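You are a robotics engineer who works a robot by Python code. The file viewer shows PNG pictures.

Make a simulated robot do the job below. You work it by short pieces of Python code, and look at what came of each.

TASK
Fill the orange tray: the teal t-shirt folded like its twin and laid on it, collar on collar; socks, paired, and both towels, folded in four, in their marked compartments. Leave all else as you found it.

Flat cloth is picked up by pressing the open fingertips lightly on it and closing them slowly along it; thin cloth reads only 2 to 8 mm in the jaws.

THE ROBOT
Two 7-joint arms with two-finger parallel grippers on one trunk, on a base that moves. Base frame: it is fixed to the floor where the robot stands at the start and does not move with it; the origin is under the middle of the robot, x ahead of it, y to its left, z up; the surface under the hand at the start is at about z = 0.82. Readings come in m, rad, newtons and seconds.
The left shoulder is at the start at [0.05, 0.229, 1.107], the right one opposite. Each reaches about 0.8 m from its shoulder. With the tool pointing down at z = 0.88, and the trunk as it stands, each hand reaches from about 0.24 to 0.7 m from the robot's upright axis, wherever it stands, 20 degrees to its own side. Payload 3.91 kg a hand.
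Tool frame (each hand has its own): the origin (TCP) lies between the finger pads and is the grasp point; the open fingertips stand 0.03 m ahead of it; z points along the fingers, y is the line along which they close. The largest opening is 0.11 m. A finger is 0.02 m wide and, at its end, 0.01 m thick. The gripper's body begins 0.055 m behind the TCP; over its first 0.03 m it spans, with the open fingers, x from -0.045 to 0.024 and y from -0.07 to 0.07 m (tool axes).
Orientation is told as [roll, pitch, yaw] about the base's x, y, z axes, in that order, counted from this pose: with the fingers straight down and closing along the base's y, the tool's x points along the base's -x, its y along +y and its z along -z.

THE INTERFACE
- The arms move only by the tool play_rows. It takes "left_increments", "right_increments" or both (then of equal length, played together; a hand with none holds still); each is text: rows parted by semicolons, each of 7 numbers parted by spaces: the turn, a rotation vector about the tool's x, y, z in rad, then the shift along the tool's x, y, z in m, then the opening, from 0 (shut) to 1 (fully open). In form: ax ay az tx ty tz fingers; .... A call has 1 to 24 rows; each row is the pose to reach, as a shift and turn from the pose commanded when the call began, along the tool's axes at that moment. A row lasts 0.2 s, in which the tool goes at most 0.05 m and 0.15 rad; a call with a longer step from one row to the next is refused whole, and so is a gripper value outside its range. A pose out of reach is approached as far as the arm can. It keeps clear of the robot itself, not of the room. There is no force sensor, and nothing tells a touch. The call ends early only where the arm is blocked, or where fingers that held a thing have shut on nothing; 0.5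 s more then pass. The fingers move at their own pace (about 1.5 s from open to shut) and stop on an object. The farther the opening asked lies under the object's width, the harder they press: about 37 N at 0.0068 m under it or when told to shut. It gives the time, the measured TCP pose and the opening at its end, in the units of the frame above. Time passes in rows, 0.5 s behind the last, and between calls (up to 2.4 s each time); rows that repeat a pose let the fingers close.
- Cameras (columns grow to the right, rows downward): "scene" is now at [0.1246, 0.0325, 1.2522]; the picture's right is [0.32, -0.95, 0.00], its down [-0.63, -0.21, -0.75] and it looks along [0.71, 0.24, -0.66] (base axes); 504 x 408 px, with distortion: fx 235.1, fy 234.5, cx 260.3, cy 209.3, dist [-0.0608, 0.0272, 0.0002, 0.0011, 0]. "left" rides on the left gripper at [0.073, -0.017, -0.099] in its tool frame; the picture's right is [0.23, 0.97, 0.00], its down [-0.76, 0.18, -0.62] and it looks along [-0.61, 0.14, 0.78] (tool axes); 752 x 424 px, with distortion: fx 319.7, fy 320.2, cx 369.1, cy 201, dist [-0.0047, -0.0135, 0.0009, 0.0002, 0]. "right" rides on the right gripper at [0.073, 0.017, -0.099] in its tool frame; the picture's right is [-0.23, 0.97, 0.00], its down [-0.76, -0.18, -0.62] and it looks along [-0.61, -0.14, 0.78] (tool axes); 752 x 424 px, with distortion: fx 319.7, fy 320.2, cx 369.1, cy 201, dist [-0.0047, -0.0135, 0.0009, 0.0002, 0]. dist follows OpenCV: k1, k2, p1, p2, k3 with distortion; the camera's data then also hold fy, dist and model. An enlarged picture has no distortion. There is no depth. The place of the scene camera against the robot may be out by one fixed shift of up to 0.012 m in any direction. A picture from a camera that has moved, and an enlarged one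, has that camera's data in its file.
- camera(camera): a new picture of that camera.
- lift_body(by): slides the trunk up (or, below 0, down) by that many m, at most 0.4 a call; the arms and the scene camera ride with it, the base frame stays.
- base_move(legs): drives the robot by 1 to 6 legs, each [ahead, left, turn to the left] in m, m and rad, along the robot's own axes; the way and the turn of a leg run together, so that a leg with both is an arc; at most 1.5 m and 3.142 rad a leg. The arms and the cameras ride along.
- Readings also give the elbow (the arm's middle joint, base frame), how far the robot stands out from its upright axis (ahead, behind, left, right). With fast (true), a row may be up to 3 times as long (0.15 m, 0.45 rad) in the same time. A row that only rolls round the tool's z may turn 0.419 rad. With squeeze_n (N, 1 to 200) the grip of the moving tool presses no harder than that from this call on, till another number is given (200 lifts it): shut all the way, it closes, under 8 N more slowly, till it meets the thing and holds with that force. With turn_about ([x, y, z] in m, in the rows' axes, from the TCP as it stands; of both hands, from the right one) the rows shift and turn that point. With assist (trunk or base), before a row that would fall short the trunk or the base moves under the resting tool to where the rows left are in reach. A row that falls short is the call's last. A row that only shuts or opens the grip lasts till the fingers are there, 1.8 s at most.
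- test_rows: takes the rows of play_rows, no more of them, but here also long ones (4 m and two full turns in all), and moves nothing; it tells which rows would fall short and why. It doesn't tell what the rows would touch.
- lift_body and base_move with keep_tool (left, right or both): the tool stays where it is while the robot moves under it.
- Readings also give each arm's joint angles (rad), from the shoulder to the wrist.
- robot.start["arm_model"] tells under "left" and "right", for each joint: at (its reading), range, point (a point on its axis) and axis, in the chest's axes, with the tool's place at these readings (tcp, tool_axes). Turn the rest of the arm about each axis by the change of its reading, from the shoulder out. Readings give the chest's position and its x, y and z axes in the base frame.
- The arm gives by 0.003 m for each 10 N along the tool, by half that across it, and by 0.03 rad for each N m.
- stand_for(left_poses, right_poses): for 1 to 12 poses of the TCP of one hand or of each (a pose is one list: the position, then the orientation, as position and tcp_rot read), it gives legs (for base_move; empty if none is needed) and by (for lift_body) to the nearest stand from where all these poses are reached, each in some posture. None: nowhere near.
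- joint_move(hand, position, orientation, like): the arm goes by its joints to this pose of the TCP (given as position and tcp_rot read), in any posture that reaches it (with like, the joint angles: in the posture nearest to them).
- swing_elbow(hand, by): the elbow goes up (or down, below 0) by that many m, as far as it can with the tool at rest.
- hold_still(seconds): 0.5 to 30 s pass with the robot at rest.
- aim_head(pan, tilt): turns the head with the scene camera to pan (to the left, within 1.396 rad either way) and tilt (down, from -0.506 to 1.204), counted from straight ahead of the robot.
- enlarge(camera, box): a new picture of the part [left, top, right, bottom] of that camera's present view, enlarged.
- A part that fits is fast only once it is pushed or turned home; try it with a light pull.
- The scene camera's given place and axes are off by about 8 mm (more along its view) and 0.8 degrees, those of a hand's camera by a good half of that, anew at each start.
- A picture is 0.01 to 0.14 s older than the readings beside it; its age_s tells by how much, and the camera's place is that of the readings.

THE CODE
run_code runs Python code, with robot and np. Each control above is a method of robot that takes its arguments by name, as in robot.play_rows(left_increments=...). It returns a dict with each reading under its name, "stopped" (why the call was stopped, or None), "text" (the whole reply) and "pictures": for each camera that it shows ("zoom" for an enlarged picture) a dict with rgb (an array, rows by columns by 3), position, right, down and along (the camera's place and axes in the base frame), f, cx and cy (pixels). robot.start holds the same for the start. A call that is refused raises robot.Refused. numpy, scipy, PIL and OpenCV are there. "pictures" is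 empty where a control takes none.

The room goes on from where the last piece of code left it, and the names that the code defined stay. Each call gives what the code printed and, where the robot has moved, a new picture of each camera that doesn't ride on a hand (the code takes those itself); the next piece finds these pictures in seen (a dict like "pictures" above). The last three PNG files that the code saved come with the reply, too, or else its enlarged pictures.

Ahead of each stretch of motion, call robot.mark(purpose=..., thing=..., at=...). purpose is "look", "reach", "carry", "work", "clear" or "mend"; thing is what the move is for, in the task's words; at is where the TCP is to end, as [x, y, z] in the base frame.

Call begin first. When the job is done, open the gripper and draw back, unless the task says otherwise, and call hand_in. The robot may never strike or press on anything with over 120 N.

Request:
begin()

```text
The code runs in /workdir/runs/start0.
time: 0.0
left_position: [0.2798, 0.2069, 1.0839]
left_tcp_rot: [0.003, 0.0, 0.009]
left_opening: 0.1102
left_joint angles: [-0.347, 2.22, 0.901, 2.304, -0.827, 1.473, -2.035]
left_elbow: [0.1299, 0.4659, 1.291]
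right_position: [0.4117, -0.0547, 1.0258]
right_tcp_rot: [0.0, 0.002, 0.0]
right_opening: 0.1102
right_joint angles: [1.719, 0.424, -1.4, 1.773, -1.386, 1.77, -1.763]
right_elbow: [0.3371, -0.339, 1.153]
trunk travel left (down, up): [-0.327, 0.176]
robot x, y, heading: [0.0011, -0.0007, -0.005]
stands out: [0.46, 0.3, 0.54, 0.4]
chest position: [0.0, -0.0001, 1.1071]
chest axes: [[1.0, 0.0, 0.0], [0.0, 1.0, 0.0], [0.0, 0.0, 1.0]]
head pan, tilt: [0.328, 0.726]
at 0 s; pictures: scene
```

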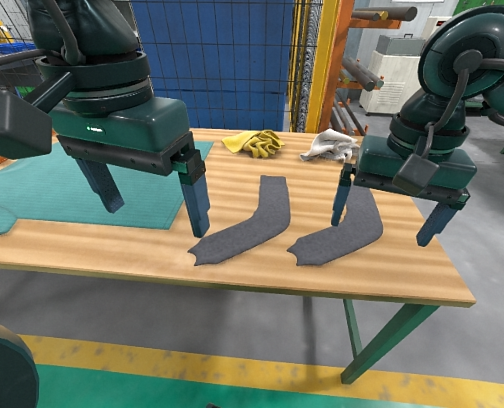

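```python
import cv2, os, json
from PIL import Image
print(robot.start.keys())
print(robot.start['arm_model'])
print(robot.start['text'])
for c in ['left','right']:
    r = robot.camera(camera=c)
    p = r['pictures'][c]
    Image.fromarray(p['rgb']).save(f'{c}0.png')
    print({k:v for k,v in p.items() if k!='rgb'})
print({k:v for k,v in robot.start['pictures']['scene'].items() if k!='rgb'})
```

```text
dict_keys(['stopped', 'text', 'time', 'left_position', 'left_tcp_rot', 'left_opening', 'left_joint angles', 'left_elbow', 'right_position', 'right_tcp_rot', 'right_opening', 'right_joint angles', 'right_elbow', 'trunk travel left (down, up)', 'robot x, y, heading', 'stands out', 'chest position', 'chest axes', 'head pan, tilt', 'pictures', 'arm_model'])
{'left': {'at': [-0.3468, 2.22041, 0.90059, 2.30349, -0.82816, 1.47288, -2.03575], 'range': [[-1.15192, 2.96706], [-0.40143, 2.56563], [-2.56563, 2.56563], [0.03491, 2.51327], [-2.86234, 2.86234], [-2.00713, 2.00713], [-3.00197, 3.00197]], 'point': [[0.05, 0.1646, 0.0], [0.05, 0.229, 0.0], [0.0691, 0.3031, 0.0529], [0.1297, 0.4664, 0.1839], [0.187, 0.3869, 0.1877], [0.2797, 0.2064, 0.167], [0.2797, 0.2066, 0.112]], 'axis': [[0.0, -1.0, 0.0], [0.9405, 0.0, -0.3398], [-0.2056, -0.7963, -0.5689], [0.569, 0.3758, -0.7315], [-0.4545, 0.885, 0.1011], [0.8897, 0.4566, 0.002], [-0.0003, -0.0039, 1.0]], 'slides': [False, False, False, False, False, False, False], 'tcp': [0.2798, 0.2071, -0.023], 'tool_axes': [[-1.0, -0.0092, -0.0003], [-0.0092, 1.0, 0.0039], [0.0003, 0.0039, -1.0]]}, 'right': {'at': [1.72002, 0.42499, -1.40045, 1.77395, -1.38562, 1.76924, -1.76296], 'range': [[-1.15192, 2.96706], [-0.40143, 2.56563], [-2.56563, 2.56563], [0.03491, 2.51327], [-2.86234, 2.86234], [-2.00713, 2.00713], [-3.00197, 3.00197]], 'point':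 [[0.05, -0.1646, 0.0], [0.05, -0.229, 0.0], [0.1338, -0.2673, 0.0126], [0.3368, -0.3388, 0.0465], [0.374, -0.2509, 0.0689], [0.4121, -0.0545, 0.1089], [0.412, -0.0546, 0.0539]], 'axis': [[0.0, -1.0, 0.0], [0.1486, 0.0, -0.9889], [0.901, -0.4122, 0.1354], [-0.2156, -0.1545, 0.9642], [0.1871, 0.9626, 0.196], [-0.9817, 0.1904, 0.0019], [-0.0021, -0.0008, -1.0]], 'slides': [False, False, False, False, False, False, False], 'tcp': [0.4117, -0.0547, -0.0811], 'tool_axes': [[-1.0, -0.0006, 0.0021], [-0.0006, 1.0, -0.0008], [-0.0021, -0.0008, -1.0]]}}
time: 0.0
left_position: [0.2798, 0.2069, 1.0839]
left_tcp_rot: [0.003, 0.0, 0.009]
left_opening: 0.1102
left_joint angles: [-0.347, 2.22, 0.901, 2.304, -0.827, 1.473, -2.035]
left_elbow: [0.1299, 0.4659, 1.291]
right_position: [0.4117, -0.0547, 1.0258]
right_tcp_rot: [0.0, 0.002, 0.0]
right_opening: 0.1102
right_joint angles: [1.719, 0.424, -1.4, 1.773, -1.386, 1.77, -1.763]
right_elbow: [0.3371, -0.339, 1.153]
trunk travel left (down, up): [-0.327, 0.176]
robot x, y, heading: [0.0011, -0.0007, -0.005]
stands out: [0.46, 0.3, 0.54, 0.4]
chest position: [0.0, -0.0001, 1.1071]
chest axes: [[1.0, 0.0, 0.0], [0.0, 1.0, 0.0], [0.0, 0.0, 1.0]]
head pan, tilt: [0.328, 0.726]
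{'position': array([0.2076, 0.1903, 1.1833]), 'right': array([-0.2373,  0.9714,  0.0048]), 'down': array([0.7587, 0.1821, 0.6254]), 'along': array([ 0.6067,  0.152 , -0.7802]), 'f': 319.7, 'cx': 369.1, 'cy': 201.0, 'fy': 320.2, 'dist': array([-0.0047, -0.0135,  0.0009,  0.0002,  0.    ]), 'model': 'radial', 'age_s': 0.099}
{'position': array([ 0.3382, -0.0372,  1.1251]), 'right': array([2.255e-01, 9.743e-01, 5.000e-04]), 'down': array([ 0.7622, -0.1767,  0.6227]), 'along': array([ 0.6067, -0.14  , -0.7824]), 'f': 319.7, 'cx': 369.1, 'cy': 201.0, 'fy': 320.2, 'dist': array([-0.0047, -0.0135,  0.0009,  0.0002,  0.    ]), 'model': 'radial', 'age_s': 0.085}
{'position': array([0.1246, 0.0325, 1.2522]), 'right': array([ 0.3226, -0.9465,  0.    ]), 'down': array([-0.6285, -0.2142, -0.7477]), 'along': array([ 0.7077,  0.2412, -0.664 ]), 'f': 235.1, 'cx': 260.3, 'cy': 209.3, 'fy': 234.5, 'dist': array([-0.0608,  0.0272,  0.0002,  0.0011,  0.    ]), 'model': 'radial', 'age_s': 0.101}
at 0 s; pictures: left0.png, right0.png
```

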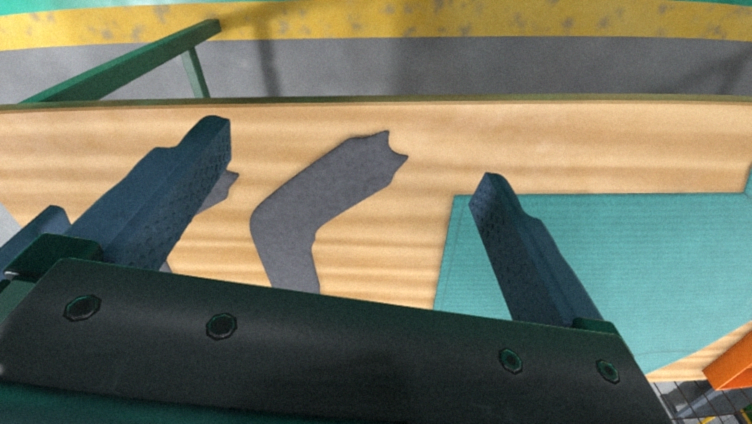

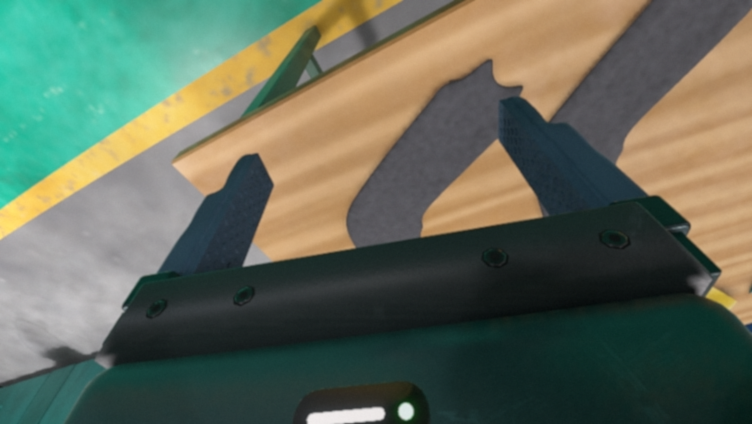

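```python
def save(p,name,scale=1):
    im=Image.fromarray(p['rgb'])
    if scale!=1: im=im.resize((int(im.width*scale),int(im.height*scale)),Image.LANCZOS)
    im.save(name)
def info(p): return {k:v for k,v in p.items() if k!='rgb'}
PICS={'s0':robot.start['pictures']['scene']}
robot.mark(purpose='look',thing='tray, t-shirt and towels',at=[0.2798,0.2069,1.0839])
r=robot.aim_head(pan=1.1,tilt=0.55)
print(r['text'])
p=robot.camera(camera='scene')['pictures']['scene']; PICS['s1']=p
save(p,'s1.png',2)
```

```text
time: 1.5
left_position: [0.2798, 0.2069, 1.0839]
left_tcp_rot: [0.003, 0.0, 0.009]
left_opening: 0.1102
left_joint angles: [-0.347, 2.22, 0.901, 2.304, -0.827, 1.473, -2.035]
left_elbow: [0.1299, 0.4659, 1.291]
right_position: [0.4117, -0.0547, 1.0258]
right_tcp_rot: [0.0, 0.002, 0.0]
right_opening: 0.1102
right_joint angles: [1.719, 0.424, -1.4, 1.773, -1.386, 1.77, -1.763]
right_elbow: [0.3371, -0.339, 1.153]
trunk travel left (down, up): [-0.327, 0.176]
robot x, y, heading: [0.0011, -0.0007, -0.005]
stands out: [0.46, 0.3, 0.54, 0.4]
chest position: [0.0, -0.0001, 1.1071]
chest axes: [[1.0, 0.0, 0.0], [0.0, 1.0, 0.0], [0.0, 0.0, 1.0]]
head pan, tilt: [1.101, 0.552]
at 2 s; pictures: scene, s1.png
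```

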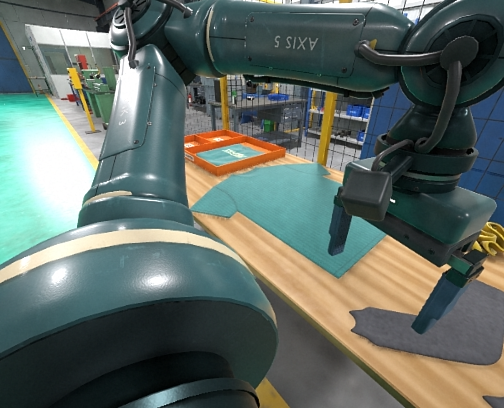

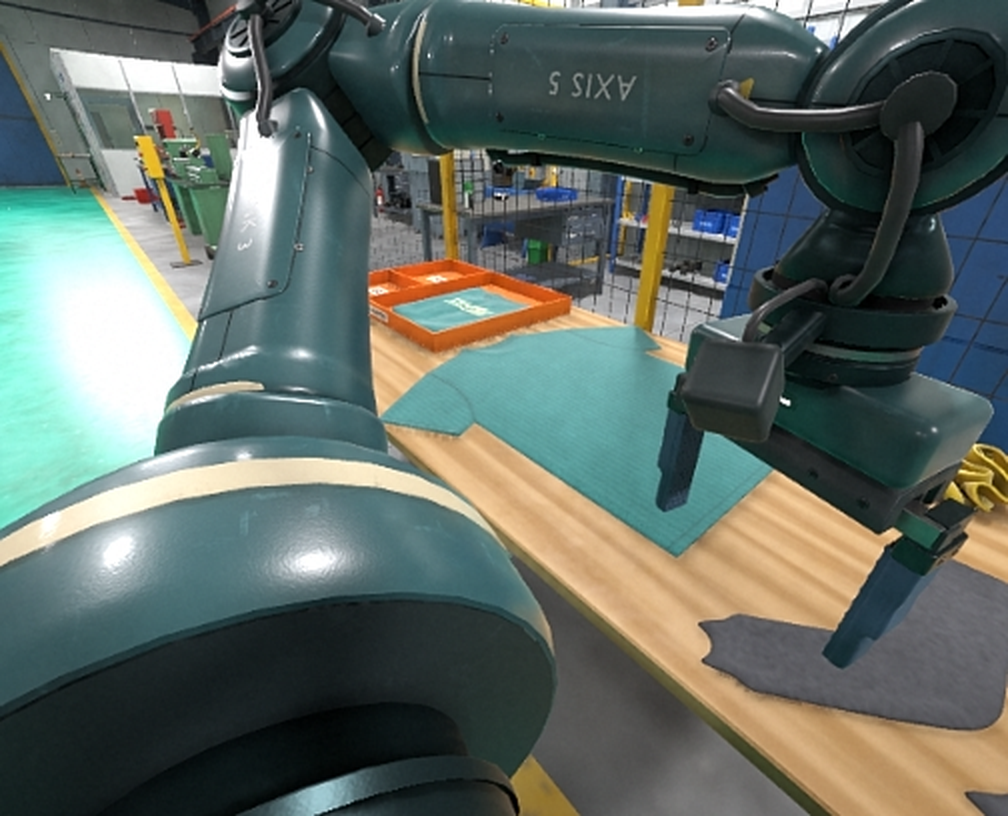

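```python
def ray(p,u,v):
    K=np.array([[p['f'],0,p['cx']],[0,p.get('fy',p['f']),p['cy']],[0,0,1.]])
    d=p.get('dist',None)
    if d is not None and np.any(np.array(d)!=0):
        xy=cv2.undistortPointsIter(np.array([[[u,v]]],float),K,np.array(d,float),None,None,(cv2.TERM_CRITERIA_COUNT|cv2.TERM_CRITERIA_EPS,50,1e-9))[0,0]
    else:
        xy=[(u-p['cx'])/p['f'],(v-p['cy'])/p.get('fy',p['f'])]
    return np.array(p['right'])*xy[0]+np.array(p['down'])*xy[1]+np.array(p['along'])
def bp(p,u,v,z=0.82):
    d=ray(p,u,v); o=np.array(p['position']); return o+d*(z-o[2])/d[2]
def proj(p,P):
    P=np.atleast_2d(np.array(P,float))-np.array(p['position'])
    X=P@np.array(p['right']);Y=P@np.array(p['down']);Z=P@np.array(p['along'])
    x=X/Z;y=Y/Z
    d=p.get('dist',None)
    if d is not None:
        k1,k2,p1,p2,k3=d
        r2=x*x+y*y; f=1+k1*r2+k2*r2**2+k3*r2**3
        x,y=x*f+2*p1*x*y+p2*(r2+2*x*x), y*f+p1*(r2+2*y*y)+2*p2*x*y
    uv=np.stack([p['f']*x+p['cx'],p.get('fy',p['f'])*y+p['cy']],1)
    uv[Z<=0.01]=-1e4
    return uv
def ortho(p,x0,x1,y0,y1,z=0.82,res=0.001,grid=0.1):
    # top view: up = +x, left = +y
    xs=np.arange(x1,x0,-res); ys=np.arange(y1,y0,-res)
    X,Y=np.meshgrid(xs,ys,indexing='ij')
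    uv=proj(p,np.stack([X.ravel(),Y.ravel(),np.full(X.size,z)],1)).astype(np.float32)
    im=cv2.remap(np.ascontiguousarray(p['rgb']),uv[:,0].reshape(X.shape),uv[:,1].reshape(X.shape),cv2.INTER_CUBIC)
    if grid:
        for gx in np.arange(np.ceil(x0/grid)*grid,x1,grid):
            i=int(round((x1-gx)/res)); 
            ov=im.copy(); cv2.line(ov,(0,i),(im.shape[1],i),(255,255,255),1); im=cv2.addWeighted(ov,0.35,im,0.65,0)
            cv2.putText(im,f'{gx:.2f}',(2,i-2),cv2.FONT_HERSHEY_SIMPLEX,0.4,(255,0,255),1)
        for gy in np.arange(np.ceil(y0/grid)*grid,y1,grid):
            j=int(round((y1-gy)/res))
            ov=im.copy(); cv2.line(ov,(j,0),(j,im.shape[0]),(255,255,255),1); im=cv2.addWeighted(ov,0.35,im,0.65,0)
            cv2.putText(im,f'{gy:.2f}',(j+2,12),cv2.FONT_HERSHEY_SIMPLEX,0.4,(255,0,255),1)
    return im
z=robot.enlarge(camera='scene',box=[170,110,300,200])['pictures']['zoom']; PICS['z1']=z
print(info(z), z['rgb'].shape)
save(z,'z1.png')
Image.fromarray(ortho(PICS['s1'],0,1.4,-0.2,2.2,res=0.002)).save('o1.png')
Image.fromarray(ortho(PICS['s0'],0,1.4,-0.6,1.2,res=0.002)).save('o0.png')
```

```text
{'position': array([0.0786, 0.0971, 1.2706]), 'right': array([ 0.8916, -0.4529,  0.    ]), 'down': array([-0.237 , -0.4666, -0.8521]), 'along': array([ 0.3859,  0.7597, -0.5233]), 'f': 896.3, 'cx': 351.1, 'cy': 415.2, 'age_s': 0.074} (408, 504, 3)
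at 2 s; pictures: z1.png, o1.png, o0.png
```

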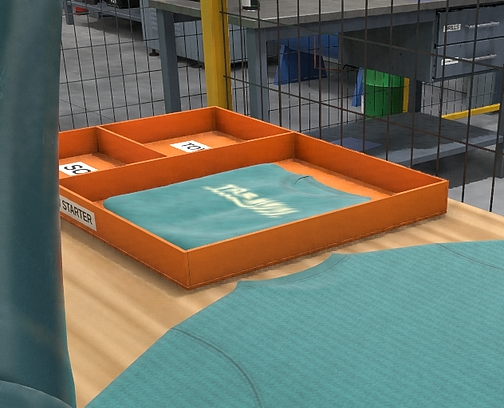

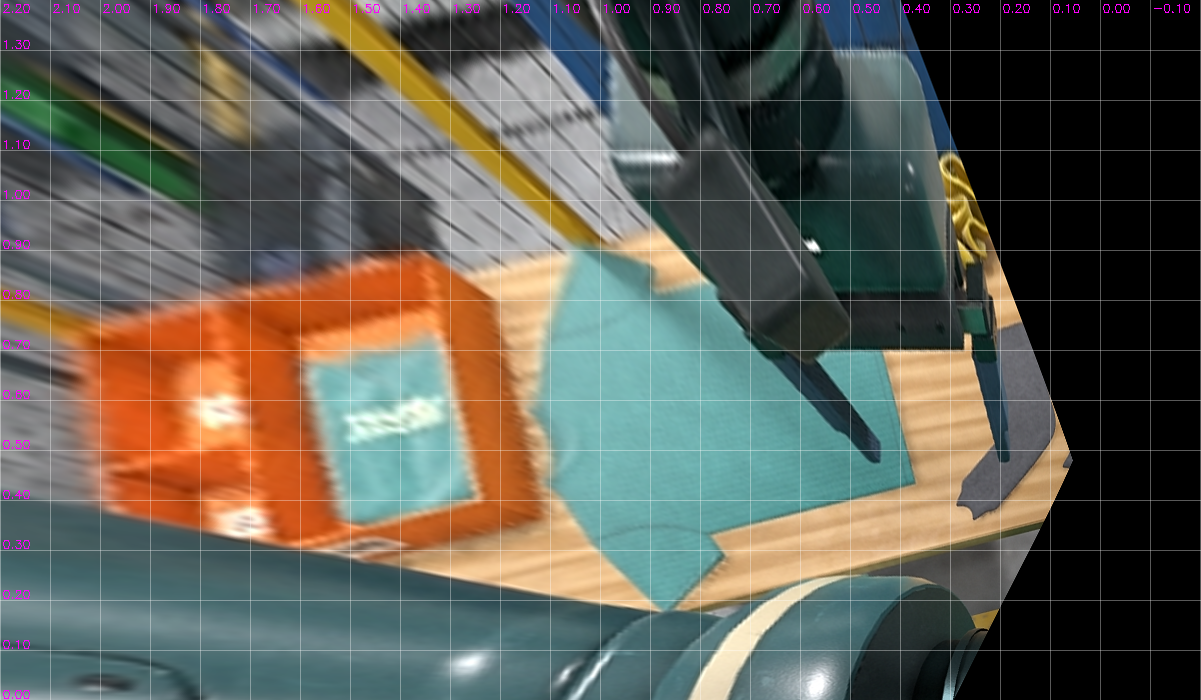

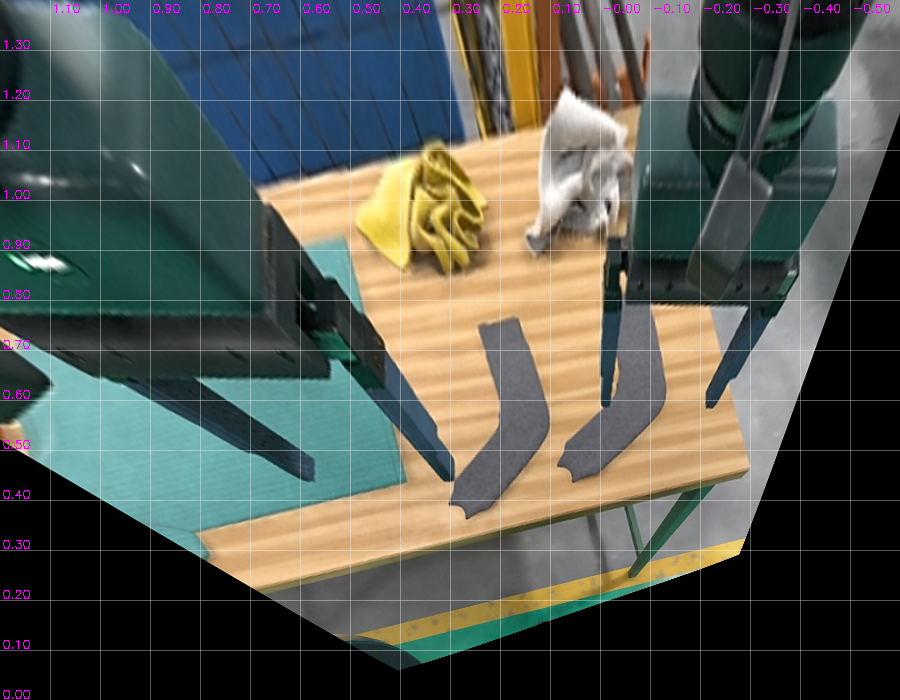

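```python
z=robot.enlarge(camera='scene',box=[180,125,290,180])['pictures']['zoom']; PICS['z2']=z
save(z,'z2.png',2)
z=robot.enlarge(camera='scene',box=[180,150,400,290])['pictures']['zoom']; PICS['z3']=z
save(z,'z3.png',2)
z=robot.enlarge(camera='scene',box=[200,70,400,190])['pictures']['zoom']; PICS['z4']=z
save(z,'z4.png',2)
```

```text
at 2 s; pictures: z2.png, z3.png, z4.png
```

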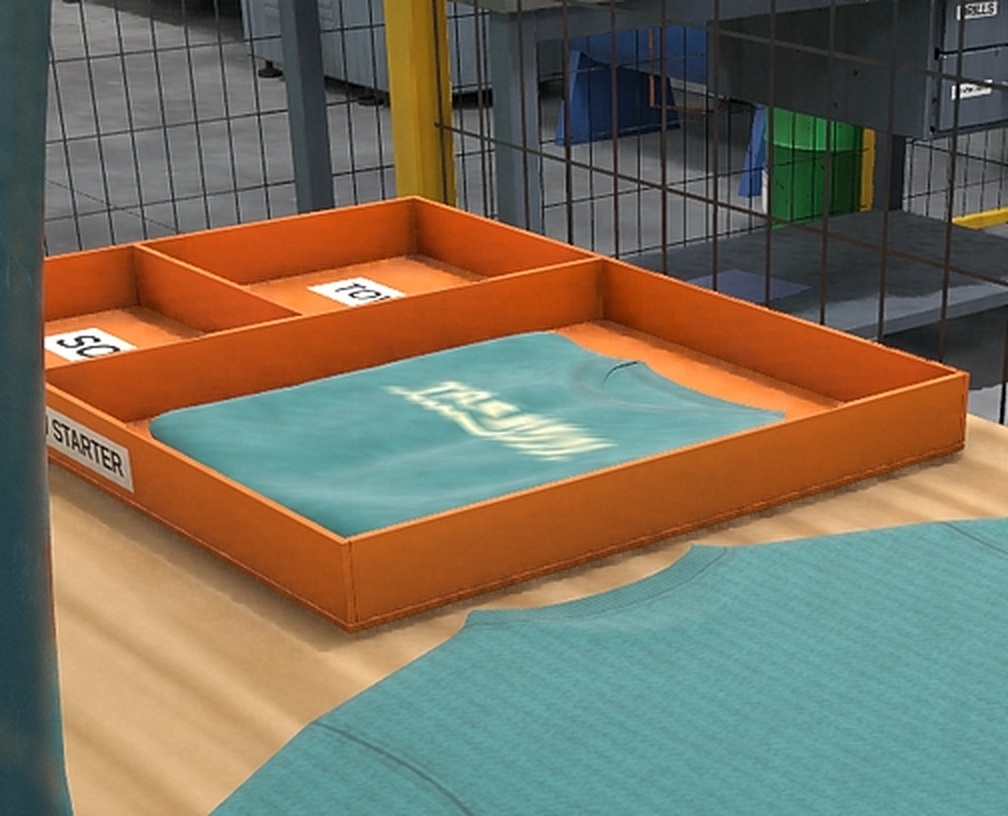

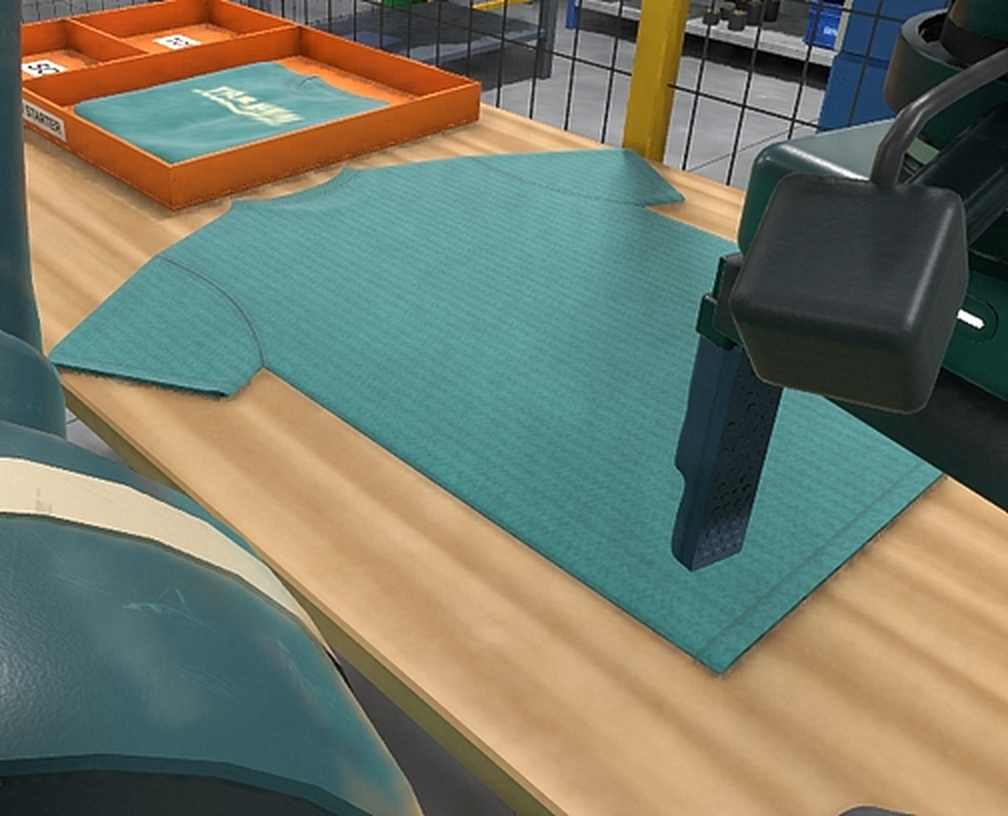

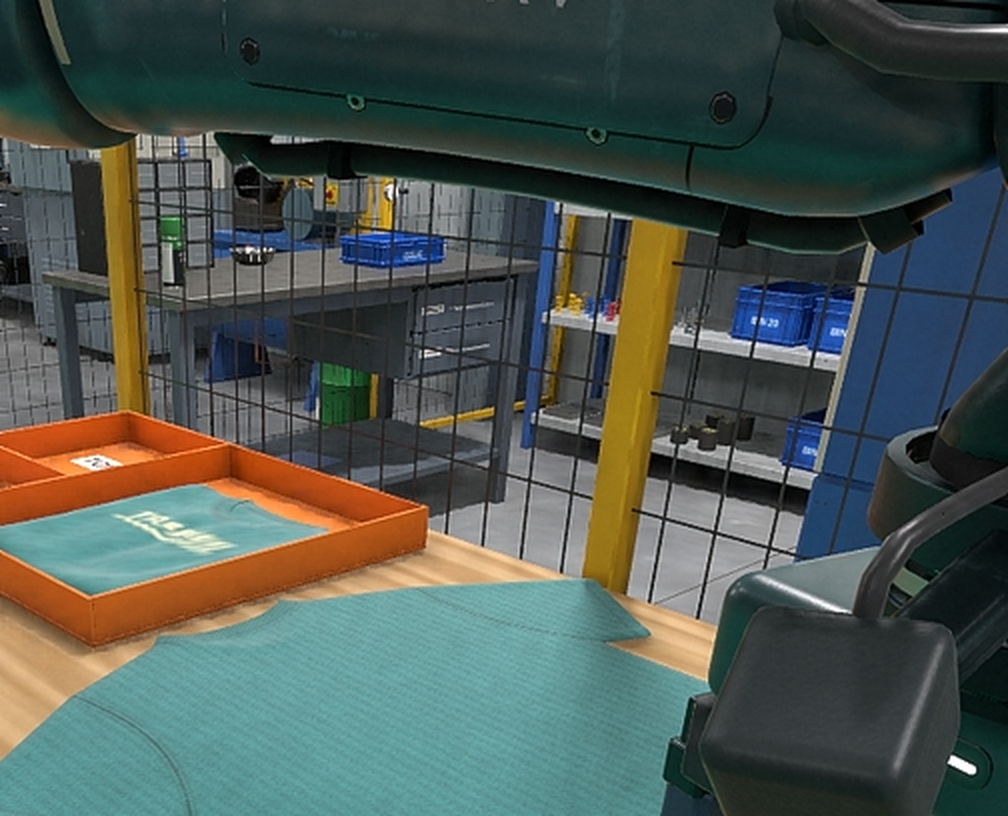

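```python
robot.mark(purpose='look',thing='towels and socks',at=[0.2798,0.2069,1.0839])
r=robot.aim_head(pan=0.15,tilt=0.75)
p=robot.camera(camera='scene')['pictures']['scene']; PICS['s2']=p
print(info(p))
save(p,'s2.png',2)
a=proj(p,[[1.1,0.5,0.82],[0.85,-0.1,0.82],[1.2,0.2,0.9]]); print(a)
z=robot.enlarge(camera='scene',box=[170,100,330,180])['pictures']['zoom']; PICS['z5']=z
save(z,'z5.png',2)
z=robot.enlarge(camera='scene',box=[130,150,350,300])['pictures']['zoom']; PICS['z6']=z
save(z,'z6.png',2)
```

```text
{'position': array([0.1275, 0.015 , 1.2499]), 'right': array([ 0.1516, -0.9884,  0.    ]), 'down': array([-0.6733, -0.1033, -0.7321]), 'along': array([ 0.7236,  0.111 , -0.6812]), 'f': 235.1, 'cx': 260.3, 'cy': 209.3, 'fy': 234.5, 'dist': array([-0.0608,  0.0272,  0.0002,  0.0011,  0.    ]), 'model': 'radial', 'age_s': 0.099}
[[187.08779441 123.40742241]
 [325.28112315 162.90746   ]
 [255.8105206  100.75505779]]
at 3 s; pictures: scene, s2.png, z5.png, z6.png
```

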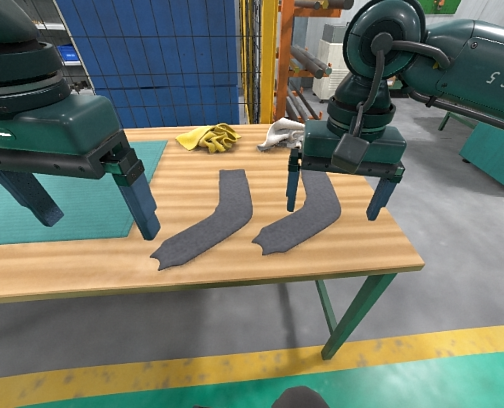

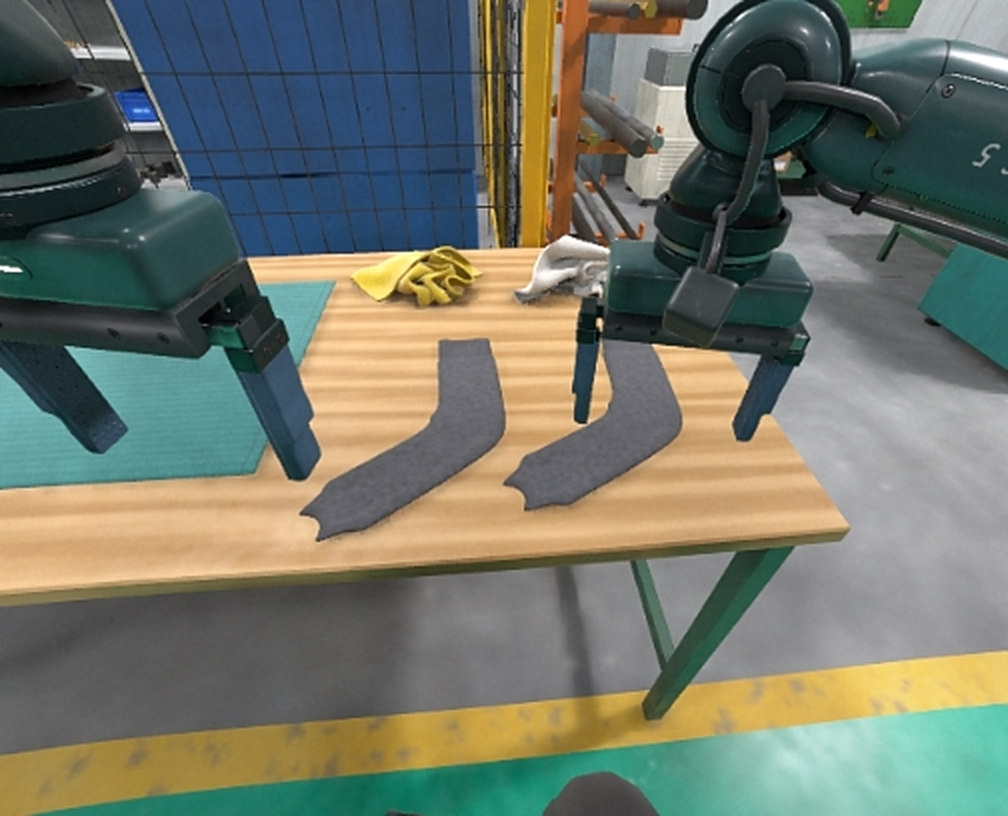

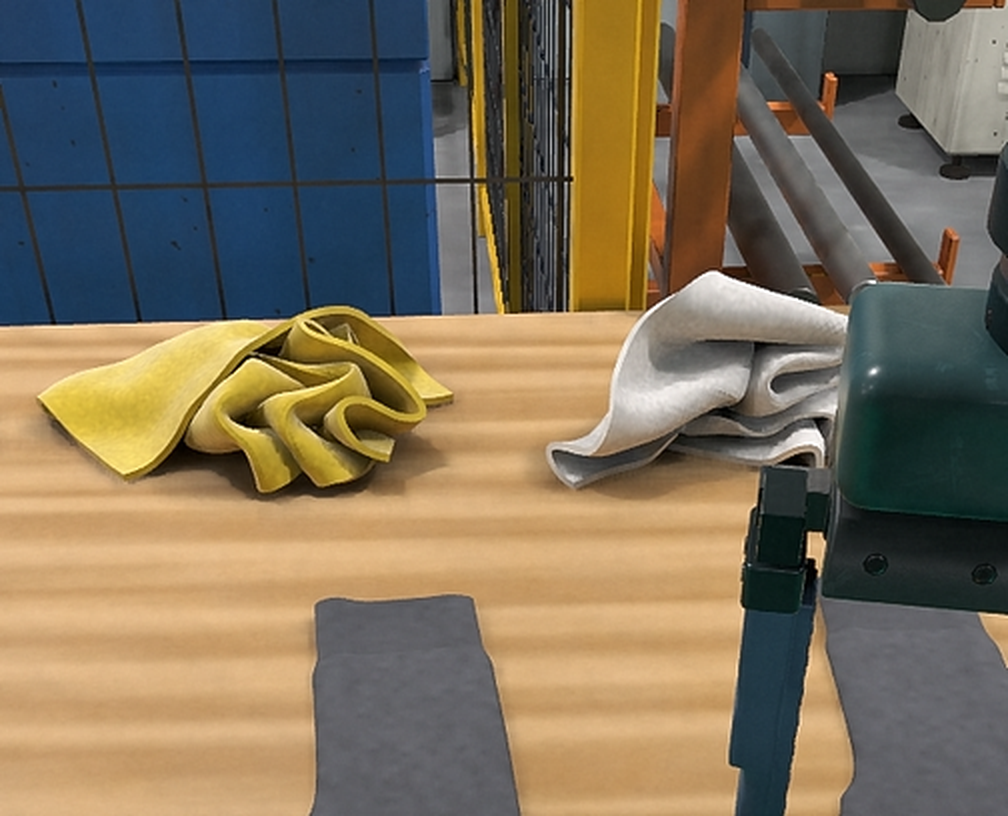

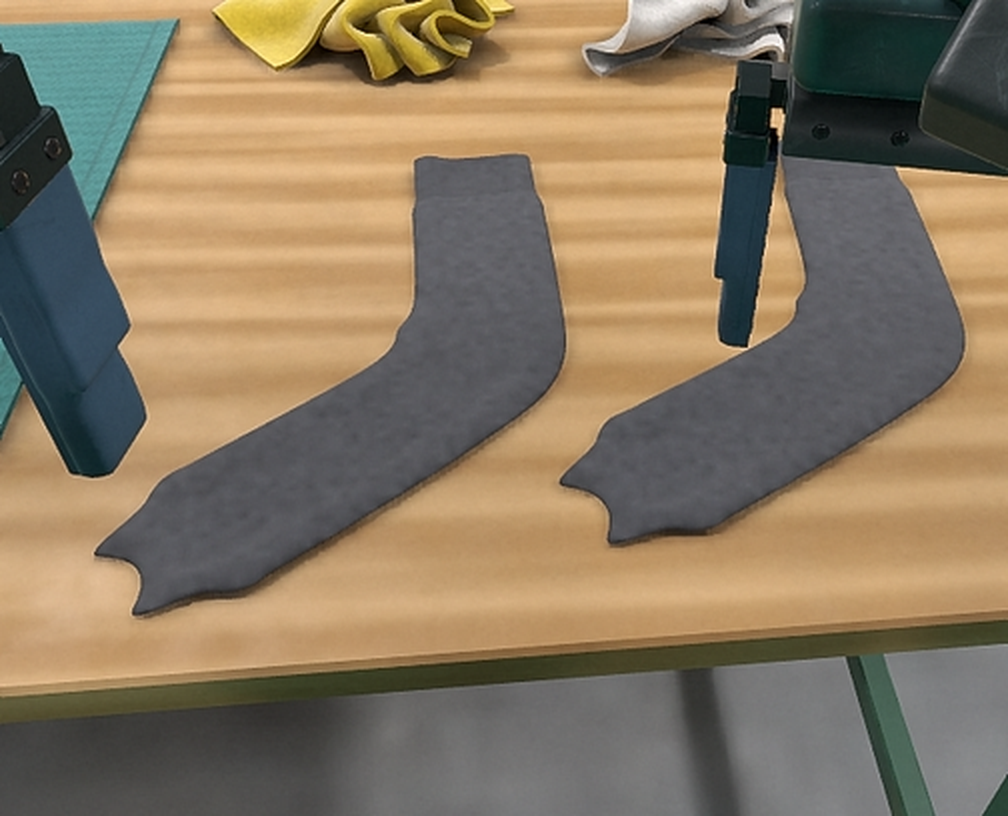

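```python
import time
from scipy.spatial.transform import Rotation as Rot, Slerp
from scipy.optimize import least_squares
R0=np.diag([-1.,1,-1])
def rpy2R(rpy): return Rot.from_euler('xyz',rpy).as_matrix()@R0
def R2rpy(R): return Rot.from_matrix(R@R0.T).as_euler('xyz')
AM=robot.start['arm_model']
def fk(h,q,allpts=False):
    m=AM[h]; R=np.eye(3); t=np.zeros(3); pts=[]
    for i in range(7):
        a=np.array(m['axis'][i]); a=a/np.linalg.norm(a); p=np.array(m['point'][i])
        pts.append(R@p+t)
        Ri=Rot.from_rotvec(a*(q[i]-m['at'][i])).as_matrix()
        t=R@(p-Ri@p)+t; R=R@Ri
    P=R@np.array(m['tcp'])+t; T=R@np.array(m['tool_axes']).T
    return (P,T,pts) if allpts else (P,T)
for h in AM:
    pts=np.array(AM[h]['point']); print(h,np.linalg.norm(pts[3]-pts[1]),np.linalg.norm(pts[5]-pts[3]),np.linalg.norm(np.array(AM[h]['tcp'])-pts[5]))
p=PICS['s2']
# table edges
for nm,uv in dict(fr=(848/2,529/2),f1=(400/2,566/2),f2=(0,592/2),b1=(250/2,257/2),b2=(540/2,248/2),r1=(732/2,354/2)).items(): print(nm,bp(p,*uv))
print('leg foot',bp(p,655/2,718/2,0))
z=PICS['z3']
for nm,uv in dict(hemN=(722,674),pitN=(264,368),slNl=(228,398),slNu=(49,359),shN=(160,255),neckN=(233,202),neckF=(345,168),shF=(470,157),slFu=(630,149),slFl=(683,200),pitF=(645,206),e1=(560,816),e2=(66,385),trayNR=(172,210),trayFR=(479,121)).items(): print(nm,bp(z,(uv[0]-0.5)/2,(uv[1]-0.5)/2).round(3))
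z=PICS['z6']
for nm,uv in dict(hemF=(179,19),e1=(0,690),e2=(1007,609)).items(): print(nm,bp(z,(uv[0]-0.5)/2,(uv[1]-0.5)/2).round(3))
```

```text
left 0.3106928708548041 0.3006419964010351 0.19000131578491766
right 0.3106002736637558 0.30064986279724126 0.1900005263150605
fr [ 0.46299506 -0.29498386  0.82      ]
f1 [0.34895366 0.17237982 0.82      ]
f2 [0.25835078 0.55410301 0.82      ]
b1 [1.01438671 0.75844613 0.82      ]
b2 [1.14476943 0.12739932 0.82      ]
r1 [ 0.78541652 -0.22539608  0.82      ]
leg foot [ 0.48101452 -0.2492277   0.        ]
hemN [0.435 0.369 0.82 ]
pitN [0.331 0.776 0.82 ]
slNl [0.29  0.749 0.82 ]
slNu [0.18  0.869 0.82 ]
shN [0.319 1.014 0.82 ]
neckN [0.429 1.104 0.82 ]
neckF [0.58  1.139 0.82 ]
shF [0.727 1.103 0.82 ]
slFu [0.913 1.039 0.82 ]
slFl [0.864 0.889 0.82 ]
pitF [0.817 0.895 0.82 ]
e1 [0.304 0.337 0.82 ]
e2 [0.183 0.823 0.82 ]
trayNR [0.364 1.113 0.82 ]
trayFR [0.805 1.208 0.82 ]
hemF [0.934 0.515 0.82 ]
e1 [0.318 0.311 0.82 ]
e2 [ 0.428 -0.132  0.82 ]
at 3 s; pictures: none, as the robot has not moved
```

```python
TH=0.245
RT=Rot.from_euler('z',TH).as_matrix()
def T2B(P): return RT@np.array(P,float)
def B2T(P): return RT.T@np.array(P,float)
def pose(Pt,rpy_t=(0,0,0)):
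    return list(T2B(Pt))+list(R2rpy(RT@rpy2R(rpy_t)))
for U in [0.8,0.9,0.95,1.0,1.05,1.1]:
    for pit in [0,-0.6]:
        try:
            r=robot.stand_for(left_poses=[pose([U,0.75,0.85],(0,pit,0))],right_poses=[pose([U,0.3,0.85],(0,pit,0))])
            print(U,pit,r['text'])
        except Exception as e: print(U,pit,e)
robot.mark(purpose='look',thing='table edge and floor',at=[0.2798,0.2069,1.0839])
r=robot.aim_head(pan=0.15,tilt=1.2)
p=robot.camera(camera='scene')['pictures']['scene']; PICS['s3']=p
print(info(p))
save(p,'s3.png',2)
```

```text
0.8 0 legs: [[0.15, 0.45, 0.0], [0.0, 0.0, 0.262]]
by: -0.1
0.8 -0.6 legs: [[0.15, 0.375, 0.0], [0.0, 0.0, 0.262]]
by: 0.0
0.9 0 legs: None
by: None
0.9 -0.6 legs: [[0.15, 0.45, 0.0], [0.0, 0.0, 0.262]]
by: -0.1
0.95 0 legs: None
by: None
0.95 -0.6 legs: [[0.15, 0.45, 0.0], [0.0, 0.0, 0.262]]
by: -0.1
1.0 0 legs: None
by: None
1.0 -0.6 legs: None
by: None
1.05 0 legs: None
by: None
1.05 -0.6 legs: None
by: None
1.1 0 legs: None
by: None
1.1 -0.6 legs: None
by: None
{'position': array([0.0928, 0.0096, 1.2126]), 'right': array([ 0.1498, -0.9887,  0.    ]), 'down': array([-0.9206, -0.1394, -0.3649]), 'along': array([ 0.3608,  0.0547, -0.9311]), 'f': 235.1, 'cx': 260.3, 'cy': 209.3, 'fy': 234.5, 'dist': array([-0.0608,  0.0272,  0.0002,  0.0011,  0.    ]), 'model': 'radial', 'age_s': 0.096}
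at 4 s; pictures: scene, s3.png
```

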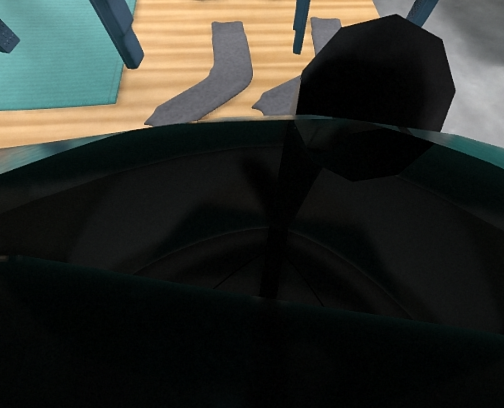

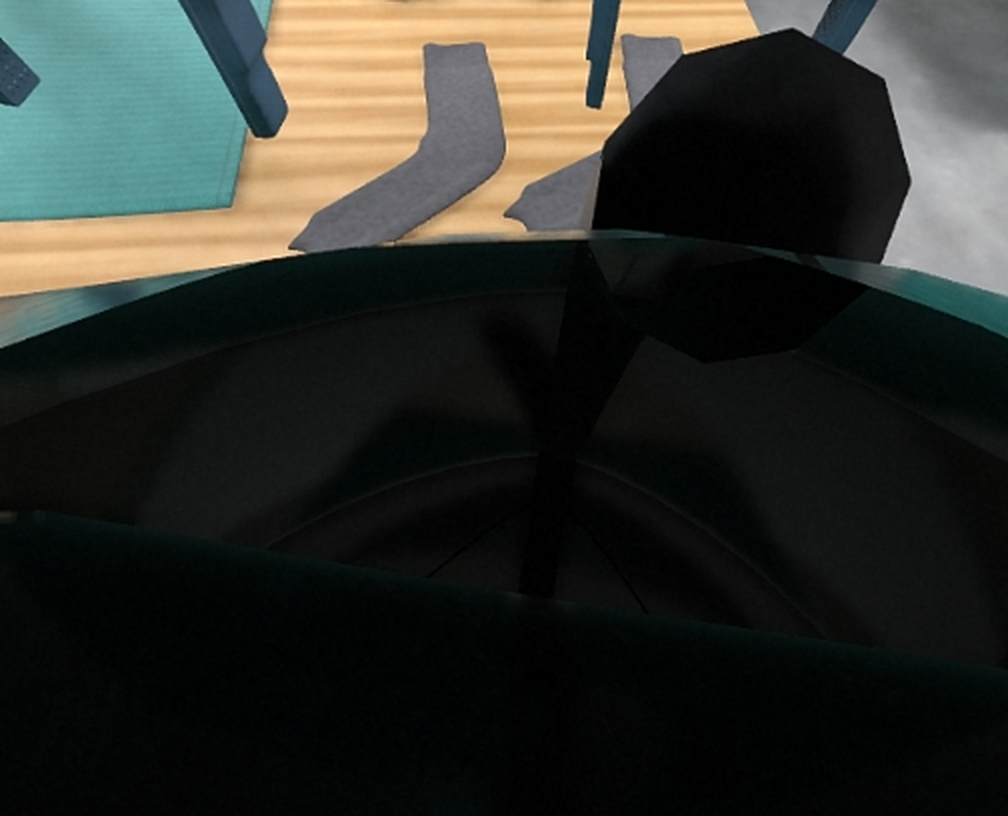

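```python
for Wc in [0.0,0.2]:
  for U in [0.85,0.9,0.95,1.0,1.05,1.1,1.2]:
    for pit in [0,-0.6,-1.0]:
        try:
            t0=time.time()
            r=robot.stand_for(left_poses=[pose([U,Wc+0.2,0.86],(0,pit,0))],right_poses=[pose([U,Wc-0.2,0.86],(0,pit,0))])
            legs=r.get('legs')
            print(Wc,U,pit,r['text'].replace('\n',' '), None if not legs else B2T([legs[0][0],legs[0][1],0]).round(3), round(time.time()-t0,1))
        except Exception as e: print(U,pit,e)
```

```text
0.0 0.85 0 legs: [[0.225, 0.15, 0.0], [0.0, 0.0, 0.262]] by: 0.0 [0.255 0.091 0.   ] 0.2
0.0 0.85 -0.6 legs: [[0.225, 0.0, 0.0], [0.0, 0.0, 0.262]] by: 0.0 [ 0.218 -0.055  0.   ] 0.2
0.0 0.85 -1.0 legs: [[0.225, 0.0, 0.0]] by: -0.1 [ 0.218 -0.055  0.   ] 0.2
0.0 0.9 0 legs: None by: None None 0.2
0.0 0.9 -0.6 legs: [[0.225, 0.15, 0.0], [0.0, 0.0, 0.262]] by: -0.1 [0.255 0.091 0.   ] 0.2
0.0 0.9 -1.0 legs: [[0.225, 0.075, 0.0], [0.0, 0.0, 0.262]] by: 0.0 [0.236 0.018 0.   ] 0.2
0.0 0.95 0 legs: None by: None None 0.2
0.0 0.95 -0.6 legs: [[0.225, 0.15, 0.0], [0.0, 0.0, 0.262]] by: -0.1 [0.255 0.091 0.   ] 0.2
0.0 0.95 -1.0 legs: [[0.225, 0.15, 0.0], [0.0, 0.0, 0.262]] by: -0.1 [0.255 0.091 0.   ] 0.2
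0.0 1.0 0 legs: None by: None None 0.2
0.0 1.0 -0.6 legs: None by: None None 0.2
0.0 1.0 -1.0 legs: [[0.225, 0.15, 0.0], [0.0, 0.0, 0.262]] by: -0.1 [0.255 0.091 0.   ] 0.2
0.0 1.05 0 legs: None by: None None 0.2
0.0 1.05 -0.6 legs: None by: None None 0.2
0.0 1.05 -1.0 legs: None by: None None 0.2
0.0 1.1 0 legs: None by: None None 0.2
0.0 1.1 -0.6 legs: None by: None None 0.2
0.0 1.1 -1.0 legs: None by: None None 0.2
0.0 1.2 0 legs: None by: None None 0.2
0.0 1.2 -0.6 legs: None by: None None 0.2
0.0 1.2 -1.0 legs: None by: None None 0.2
0.2 0.85 0 legs: [[0.225, 0.15, 0.0], [0.0, 0.0, 0.262]] by: 0.0 [0.255 0.091 0.   ] 0.2
0.2 0.85 -0.6 legs: [[0.225, 0.15, 0.0], [0.0, 0.0, 0.262]] by: 0.0 [0.255 0.091 0.   ] 0.2
0.2 0.85 -1.0 legs: [[0.15, 0.15, 0.0], [0.0, 0.0, 0.262]] by: 0.0 [0.182 0.109 0.   ] 0.2
0.2 0.9 0 legs: None by: None None 0.2
0.2 0.9 -0.6 legs: [[0.225, 0.15, 0.0], [0.0, 0.0, 0.262]] by: -0.1 [0.255 0.091 0.   ] 0.2
0.2 0.9 -1.0 legs: [[0.225, 0.15, 0.0], [0.0, 0.0, 0.262]] by: 0.0 [0.255 0.091 0.   ] 0.2
0.2 0.95 0 legs: None by: None None 0.2
0.2 0.95 -0.6 legs: [[0.225, 0.15, 0.0], [0.0, 0.0, 0.262]] by: -0.1 [0.255 0.091 0.   ] 0.2
0.2 0.95 -1.0 legs: [[0.225, 0.15, 0.0], [0.0, 0.0, 0.262]] by: -0.1 [0.255 0.091 0.   ] 0.2
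0.2 1.0 0 legs: None by: None None 0.2
0.2 1.0 -0.6 legs: None by: None None 0.2
0.2 1.0 -1.0 legs: [[0.225, 0.15, 0.0], [0.0, 0.0, 0.262]] by: -0.1 [0.255 0.091 0.   ] 0.2
0.2 1.05 0 legs: None by: None None 0.2
0.2 1.05 -0.6 legs: None by: None None 0.2
0.2 1.05 -1.0 legs: None by: None None 0.2
0.2 1.1 0 legs: None by: None None 0.2
0.2 1.1 -0.6 legs: None by: None None 0.2
0.2 1.1 -1.0 legs: None by: None None 0.3
0.2 1.2 0 legs: None by: None None 0.2
0.2 1.2 -0.6 legs: None by: None None 0.2
0.2 1.2 -1.0 legs: None by: None None 0.2
at 4 s; pictures: scene
```

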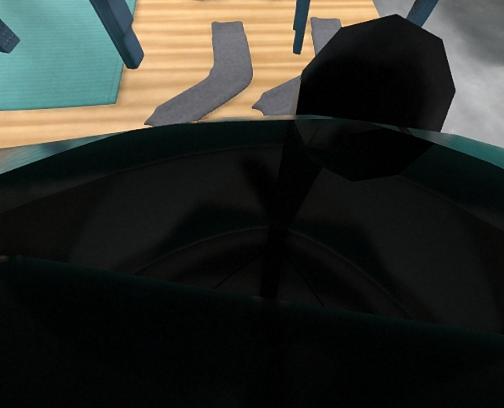

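```python
def bpT(p,u,v,z=0.82,s=1):
    if s!=1: u=(u+0.5)/s-0.5; v=(v+0.5)/s-0.5
    return B2T(bp(p,u,v,z))
def orthoT(p,u0,u1,w0,w1,z=0.82,res=0.001,grid=0.05):
    xs=np.arange(u1,u0,-res); ys=np.arange(w1,w0,-res)
    X,Y=np.meshgrid(xs,ys,indexing='ij')
    P=np.stack([X.ravel(),Y.ravel(),np.full(X.size,z)],1)@RT.T
    uv=proj(p,P).astype(np.float32)
    im=cv2.remap(np.ascontiguousarray(p['rgb']),uv[:,0].reshape(X.shape),uv[:,1].reshape(X.shape),cv2.INTER_CUBIC)
    return gridT(im,u0,u1,w0,w1,res,grid)
def gridT(im,u0,u1,w0,w1,res,grid):
    if grid:
        ov=im.copy()
        gu=np.arange(np.ceil(u0/grid-1e-6)*grid,u1,grid); gw=np.arange(np.ceil(w0/grid-1e-6)*grid,w1,grid)
        for gx in gu:
            i=int(round((u1-gx)/res)); cv2.line(ov,(0,i),(im.shape[1],i),(255,255,255),1)
        for gy in gw:
            j=int(round((w1-gy)/res)); cv2.line(ov,(j,0),(j,im.shape[0]),(255,255,255),1)
        im=cv2.addWeighted(ov,0.25,im,0.75,0)
        for gx in gu: cv2.putText(im,f'{gx:.2f}',(2,int(round((u1-gx)/res))-2),cv2.FONT_HERSHEY_SIMPLEX,0.4,(255,0,255),1)
        for gy in gw: cv2.putText(im,f'{gy:.2f}',(int(round((w1-gy)/res))+2,12),cv2.FONT_HERSHEY_SIMPLEX,0.4,(255,0,255),1)
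    return im
z=PICS['z2']
print('tray bottom NR',bpT(z,354,630,s=2),'FR',bpT(z,966,447,s=2))
for h in [0.86,0.87,0.875,0.88]:
    print(h,[bpT(z,*uv,z=h,s=2).round(3).tolist() for uv in [(347,540),(968,371),(415,196),(604,256),(135,242)]])
Image.fromarray(orthoT(z,0.55,1.2,0.9,1.7,z=0.84,res=0.0008)).save('o1.png')
Image.fromarray(orthoT(PICS['z3'],0.3,1.25,0.15,1.1,z=0.82,res=0.001)).save('o2.png')
```

```text
tray bottom NR [0.62574433 0.98890902 0.82      ] FR [1.08007494 0.98073864 0.82      ]
0.86 [[0.64, 1.011, 0.86], [1.102, 1.003, 0.86], [1.107, 1.651, 0.86], [1.105, 1.388, 0.86], [0.855, 1.662, 0.86]]
0.87 [[0.626, 0.988, 0.87], [1.077, 0.98, 0.87], [1.083, 1.612, 0.87], [1.08, 1.356, 0.87], [0.836, 1.624, 0.87]]
0.875 [[0.62, 0.977, 0.875], [1.065, 0.969, 0.875], [1.07, 1.593, 0.875], [1.068, 1.34, 0.875], [0.827, 1.604, 0.875]]
0.88 [[0.613, 0.965, 0.88], [1.053, 0.958, 0.88], [1.058, 1.574, 0.88], [1.056, 1.324, 0.88], [0.818, 1.585, 0.88]]
at 4 s; pictures: o1.png, o2.png
```

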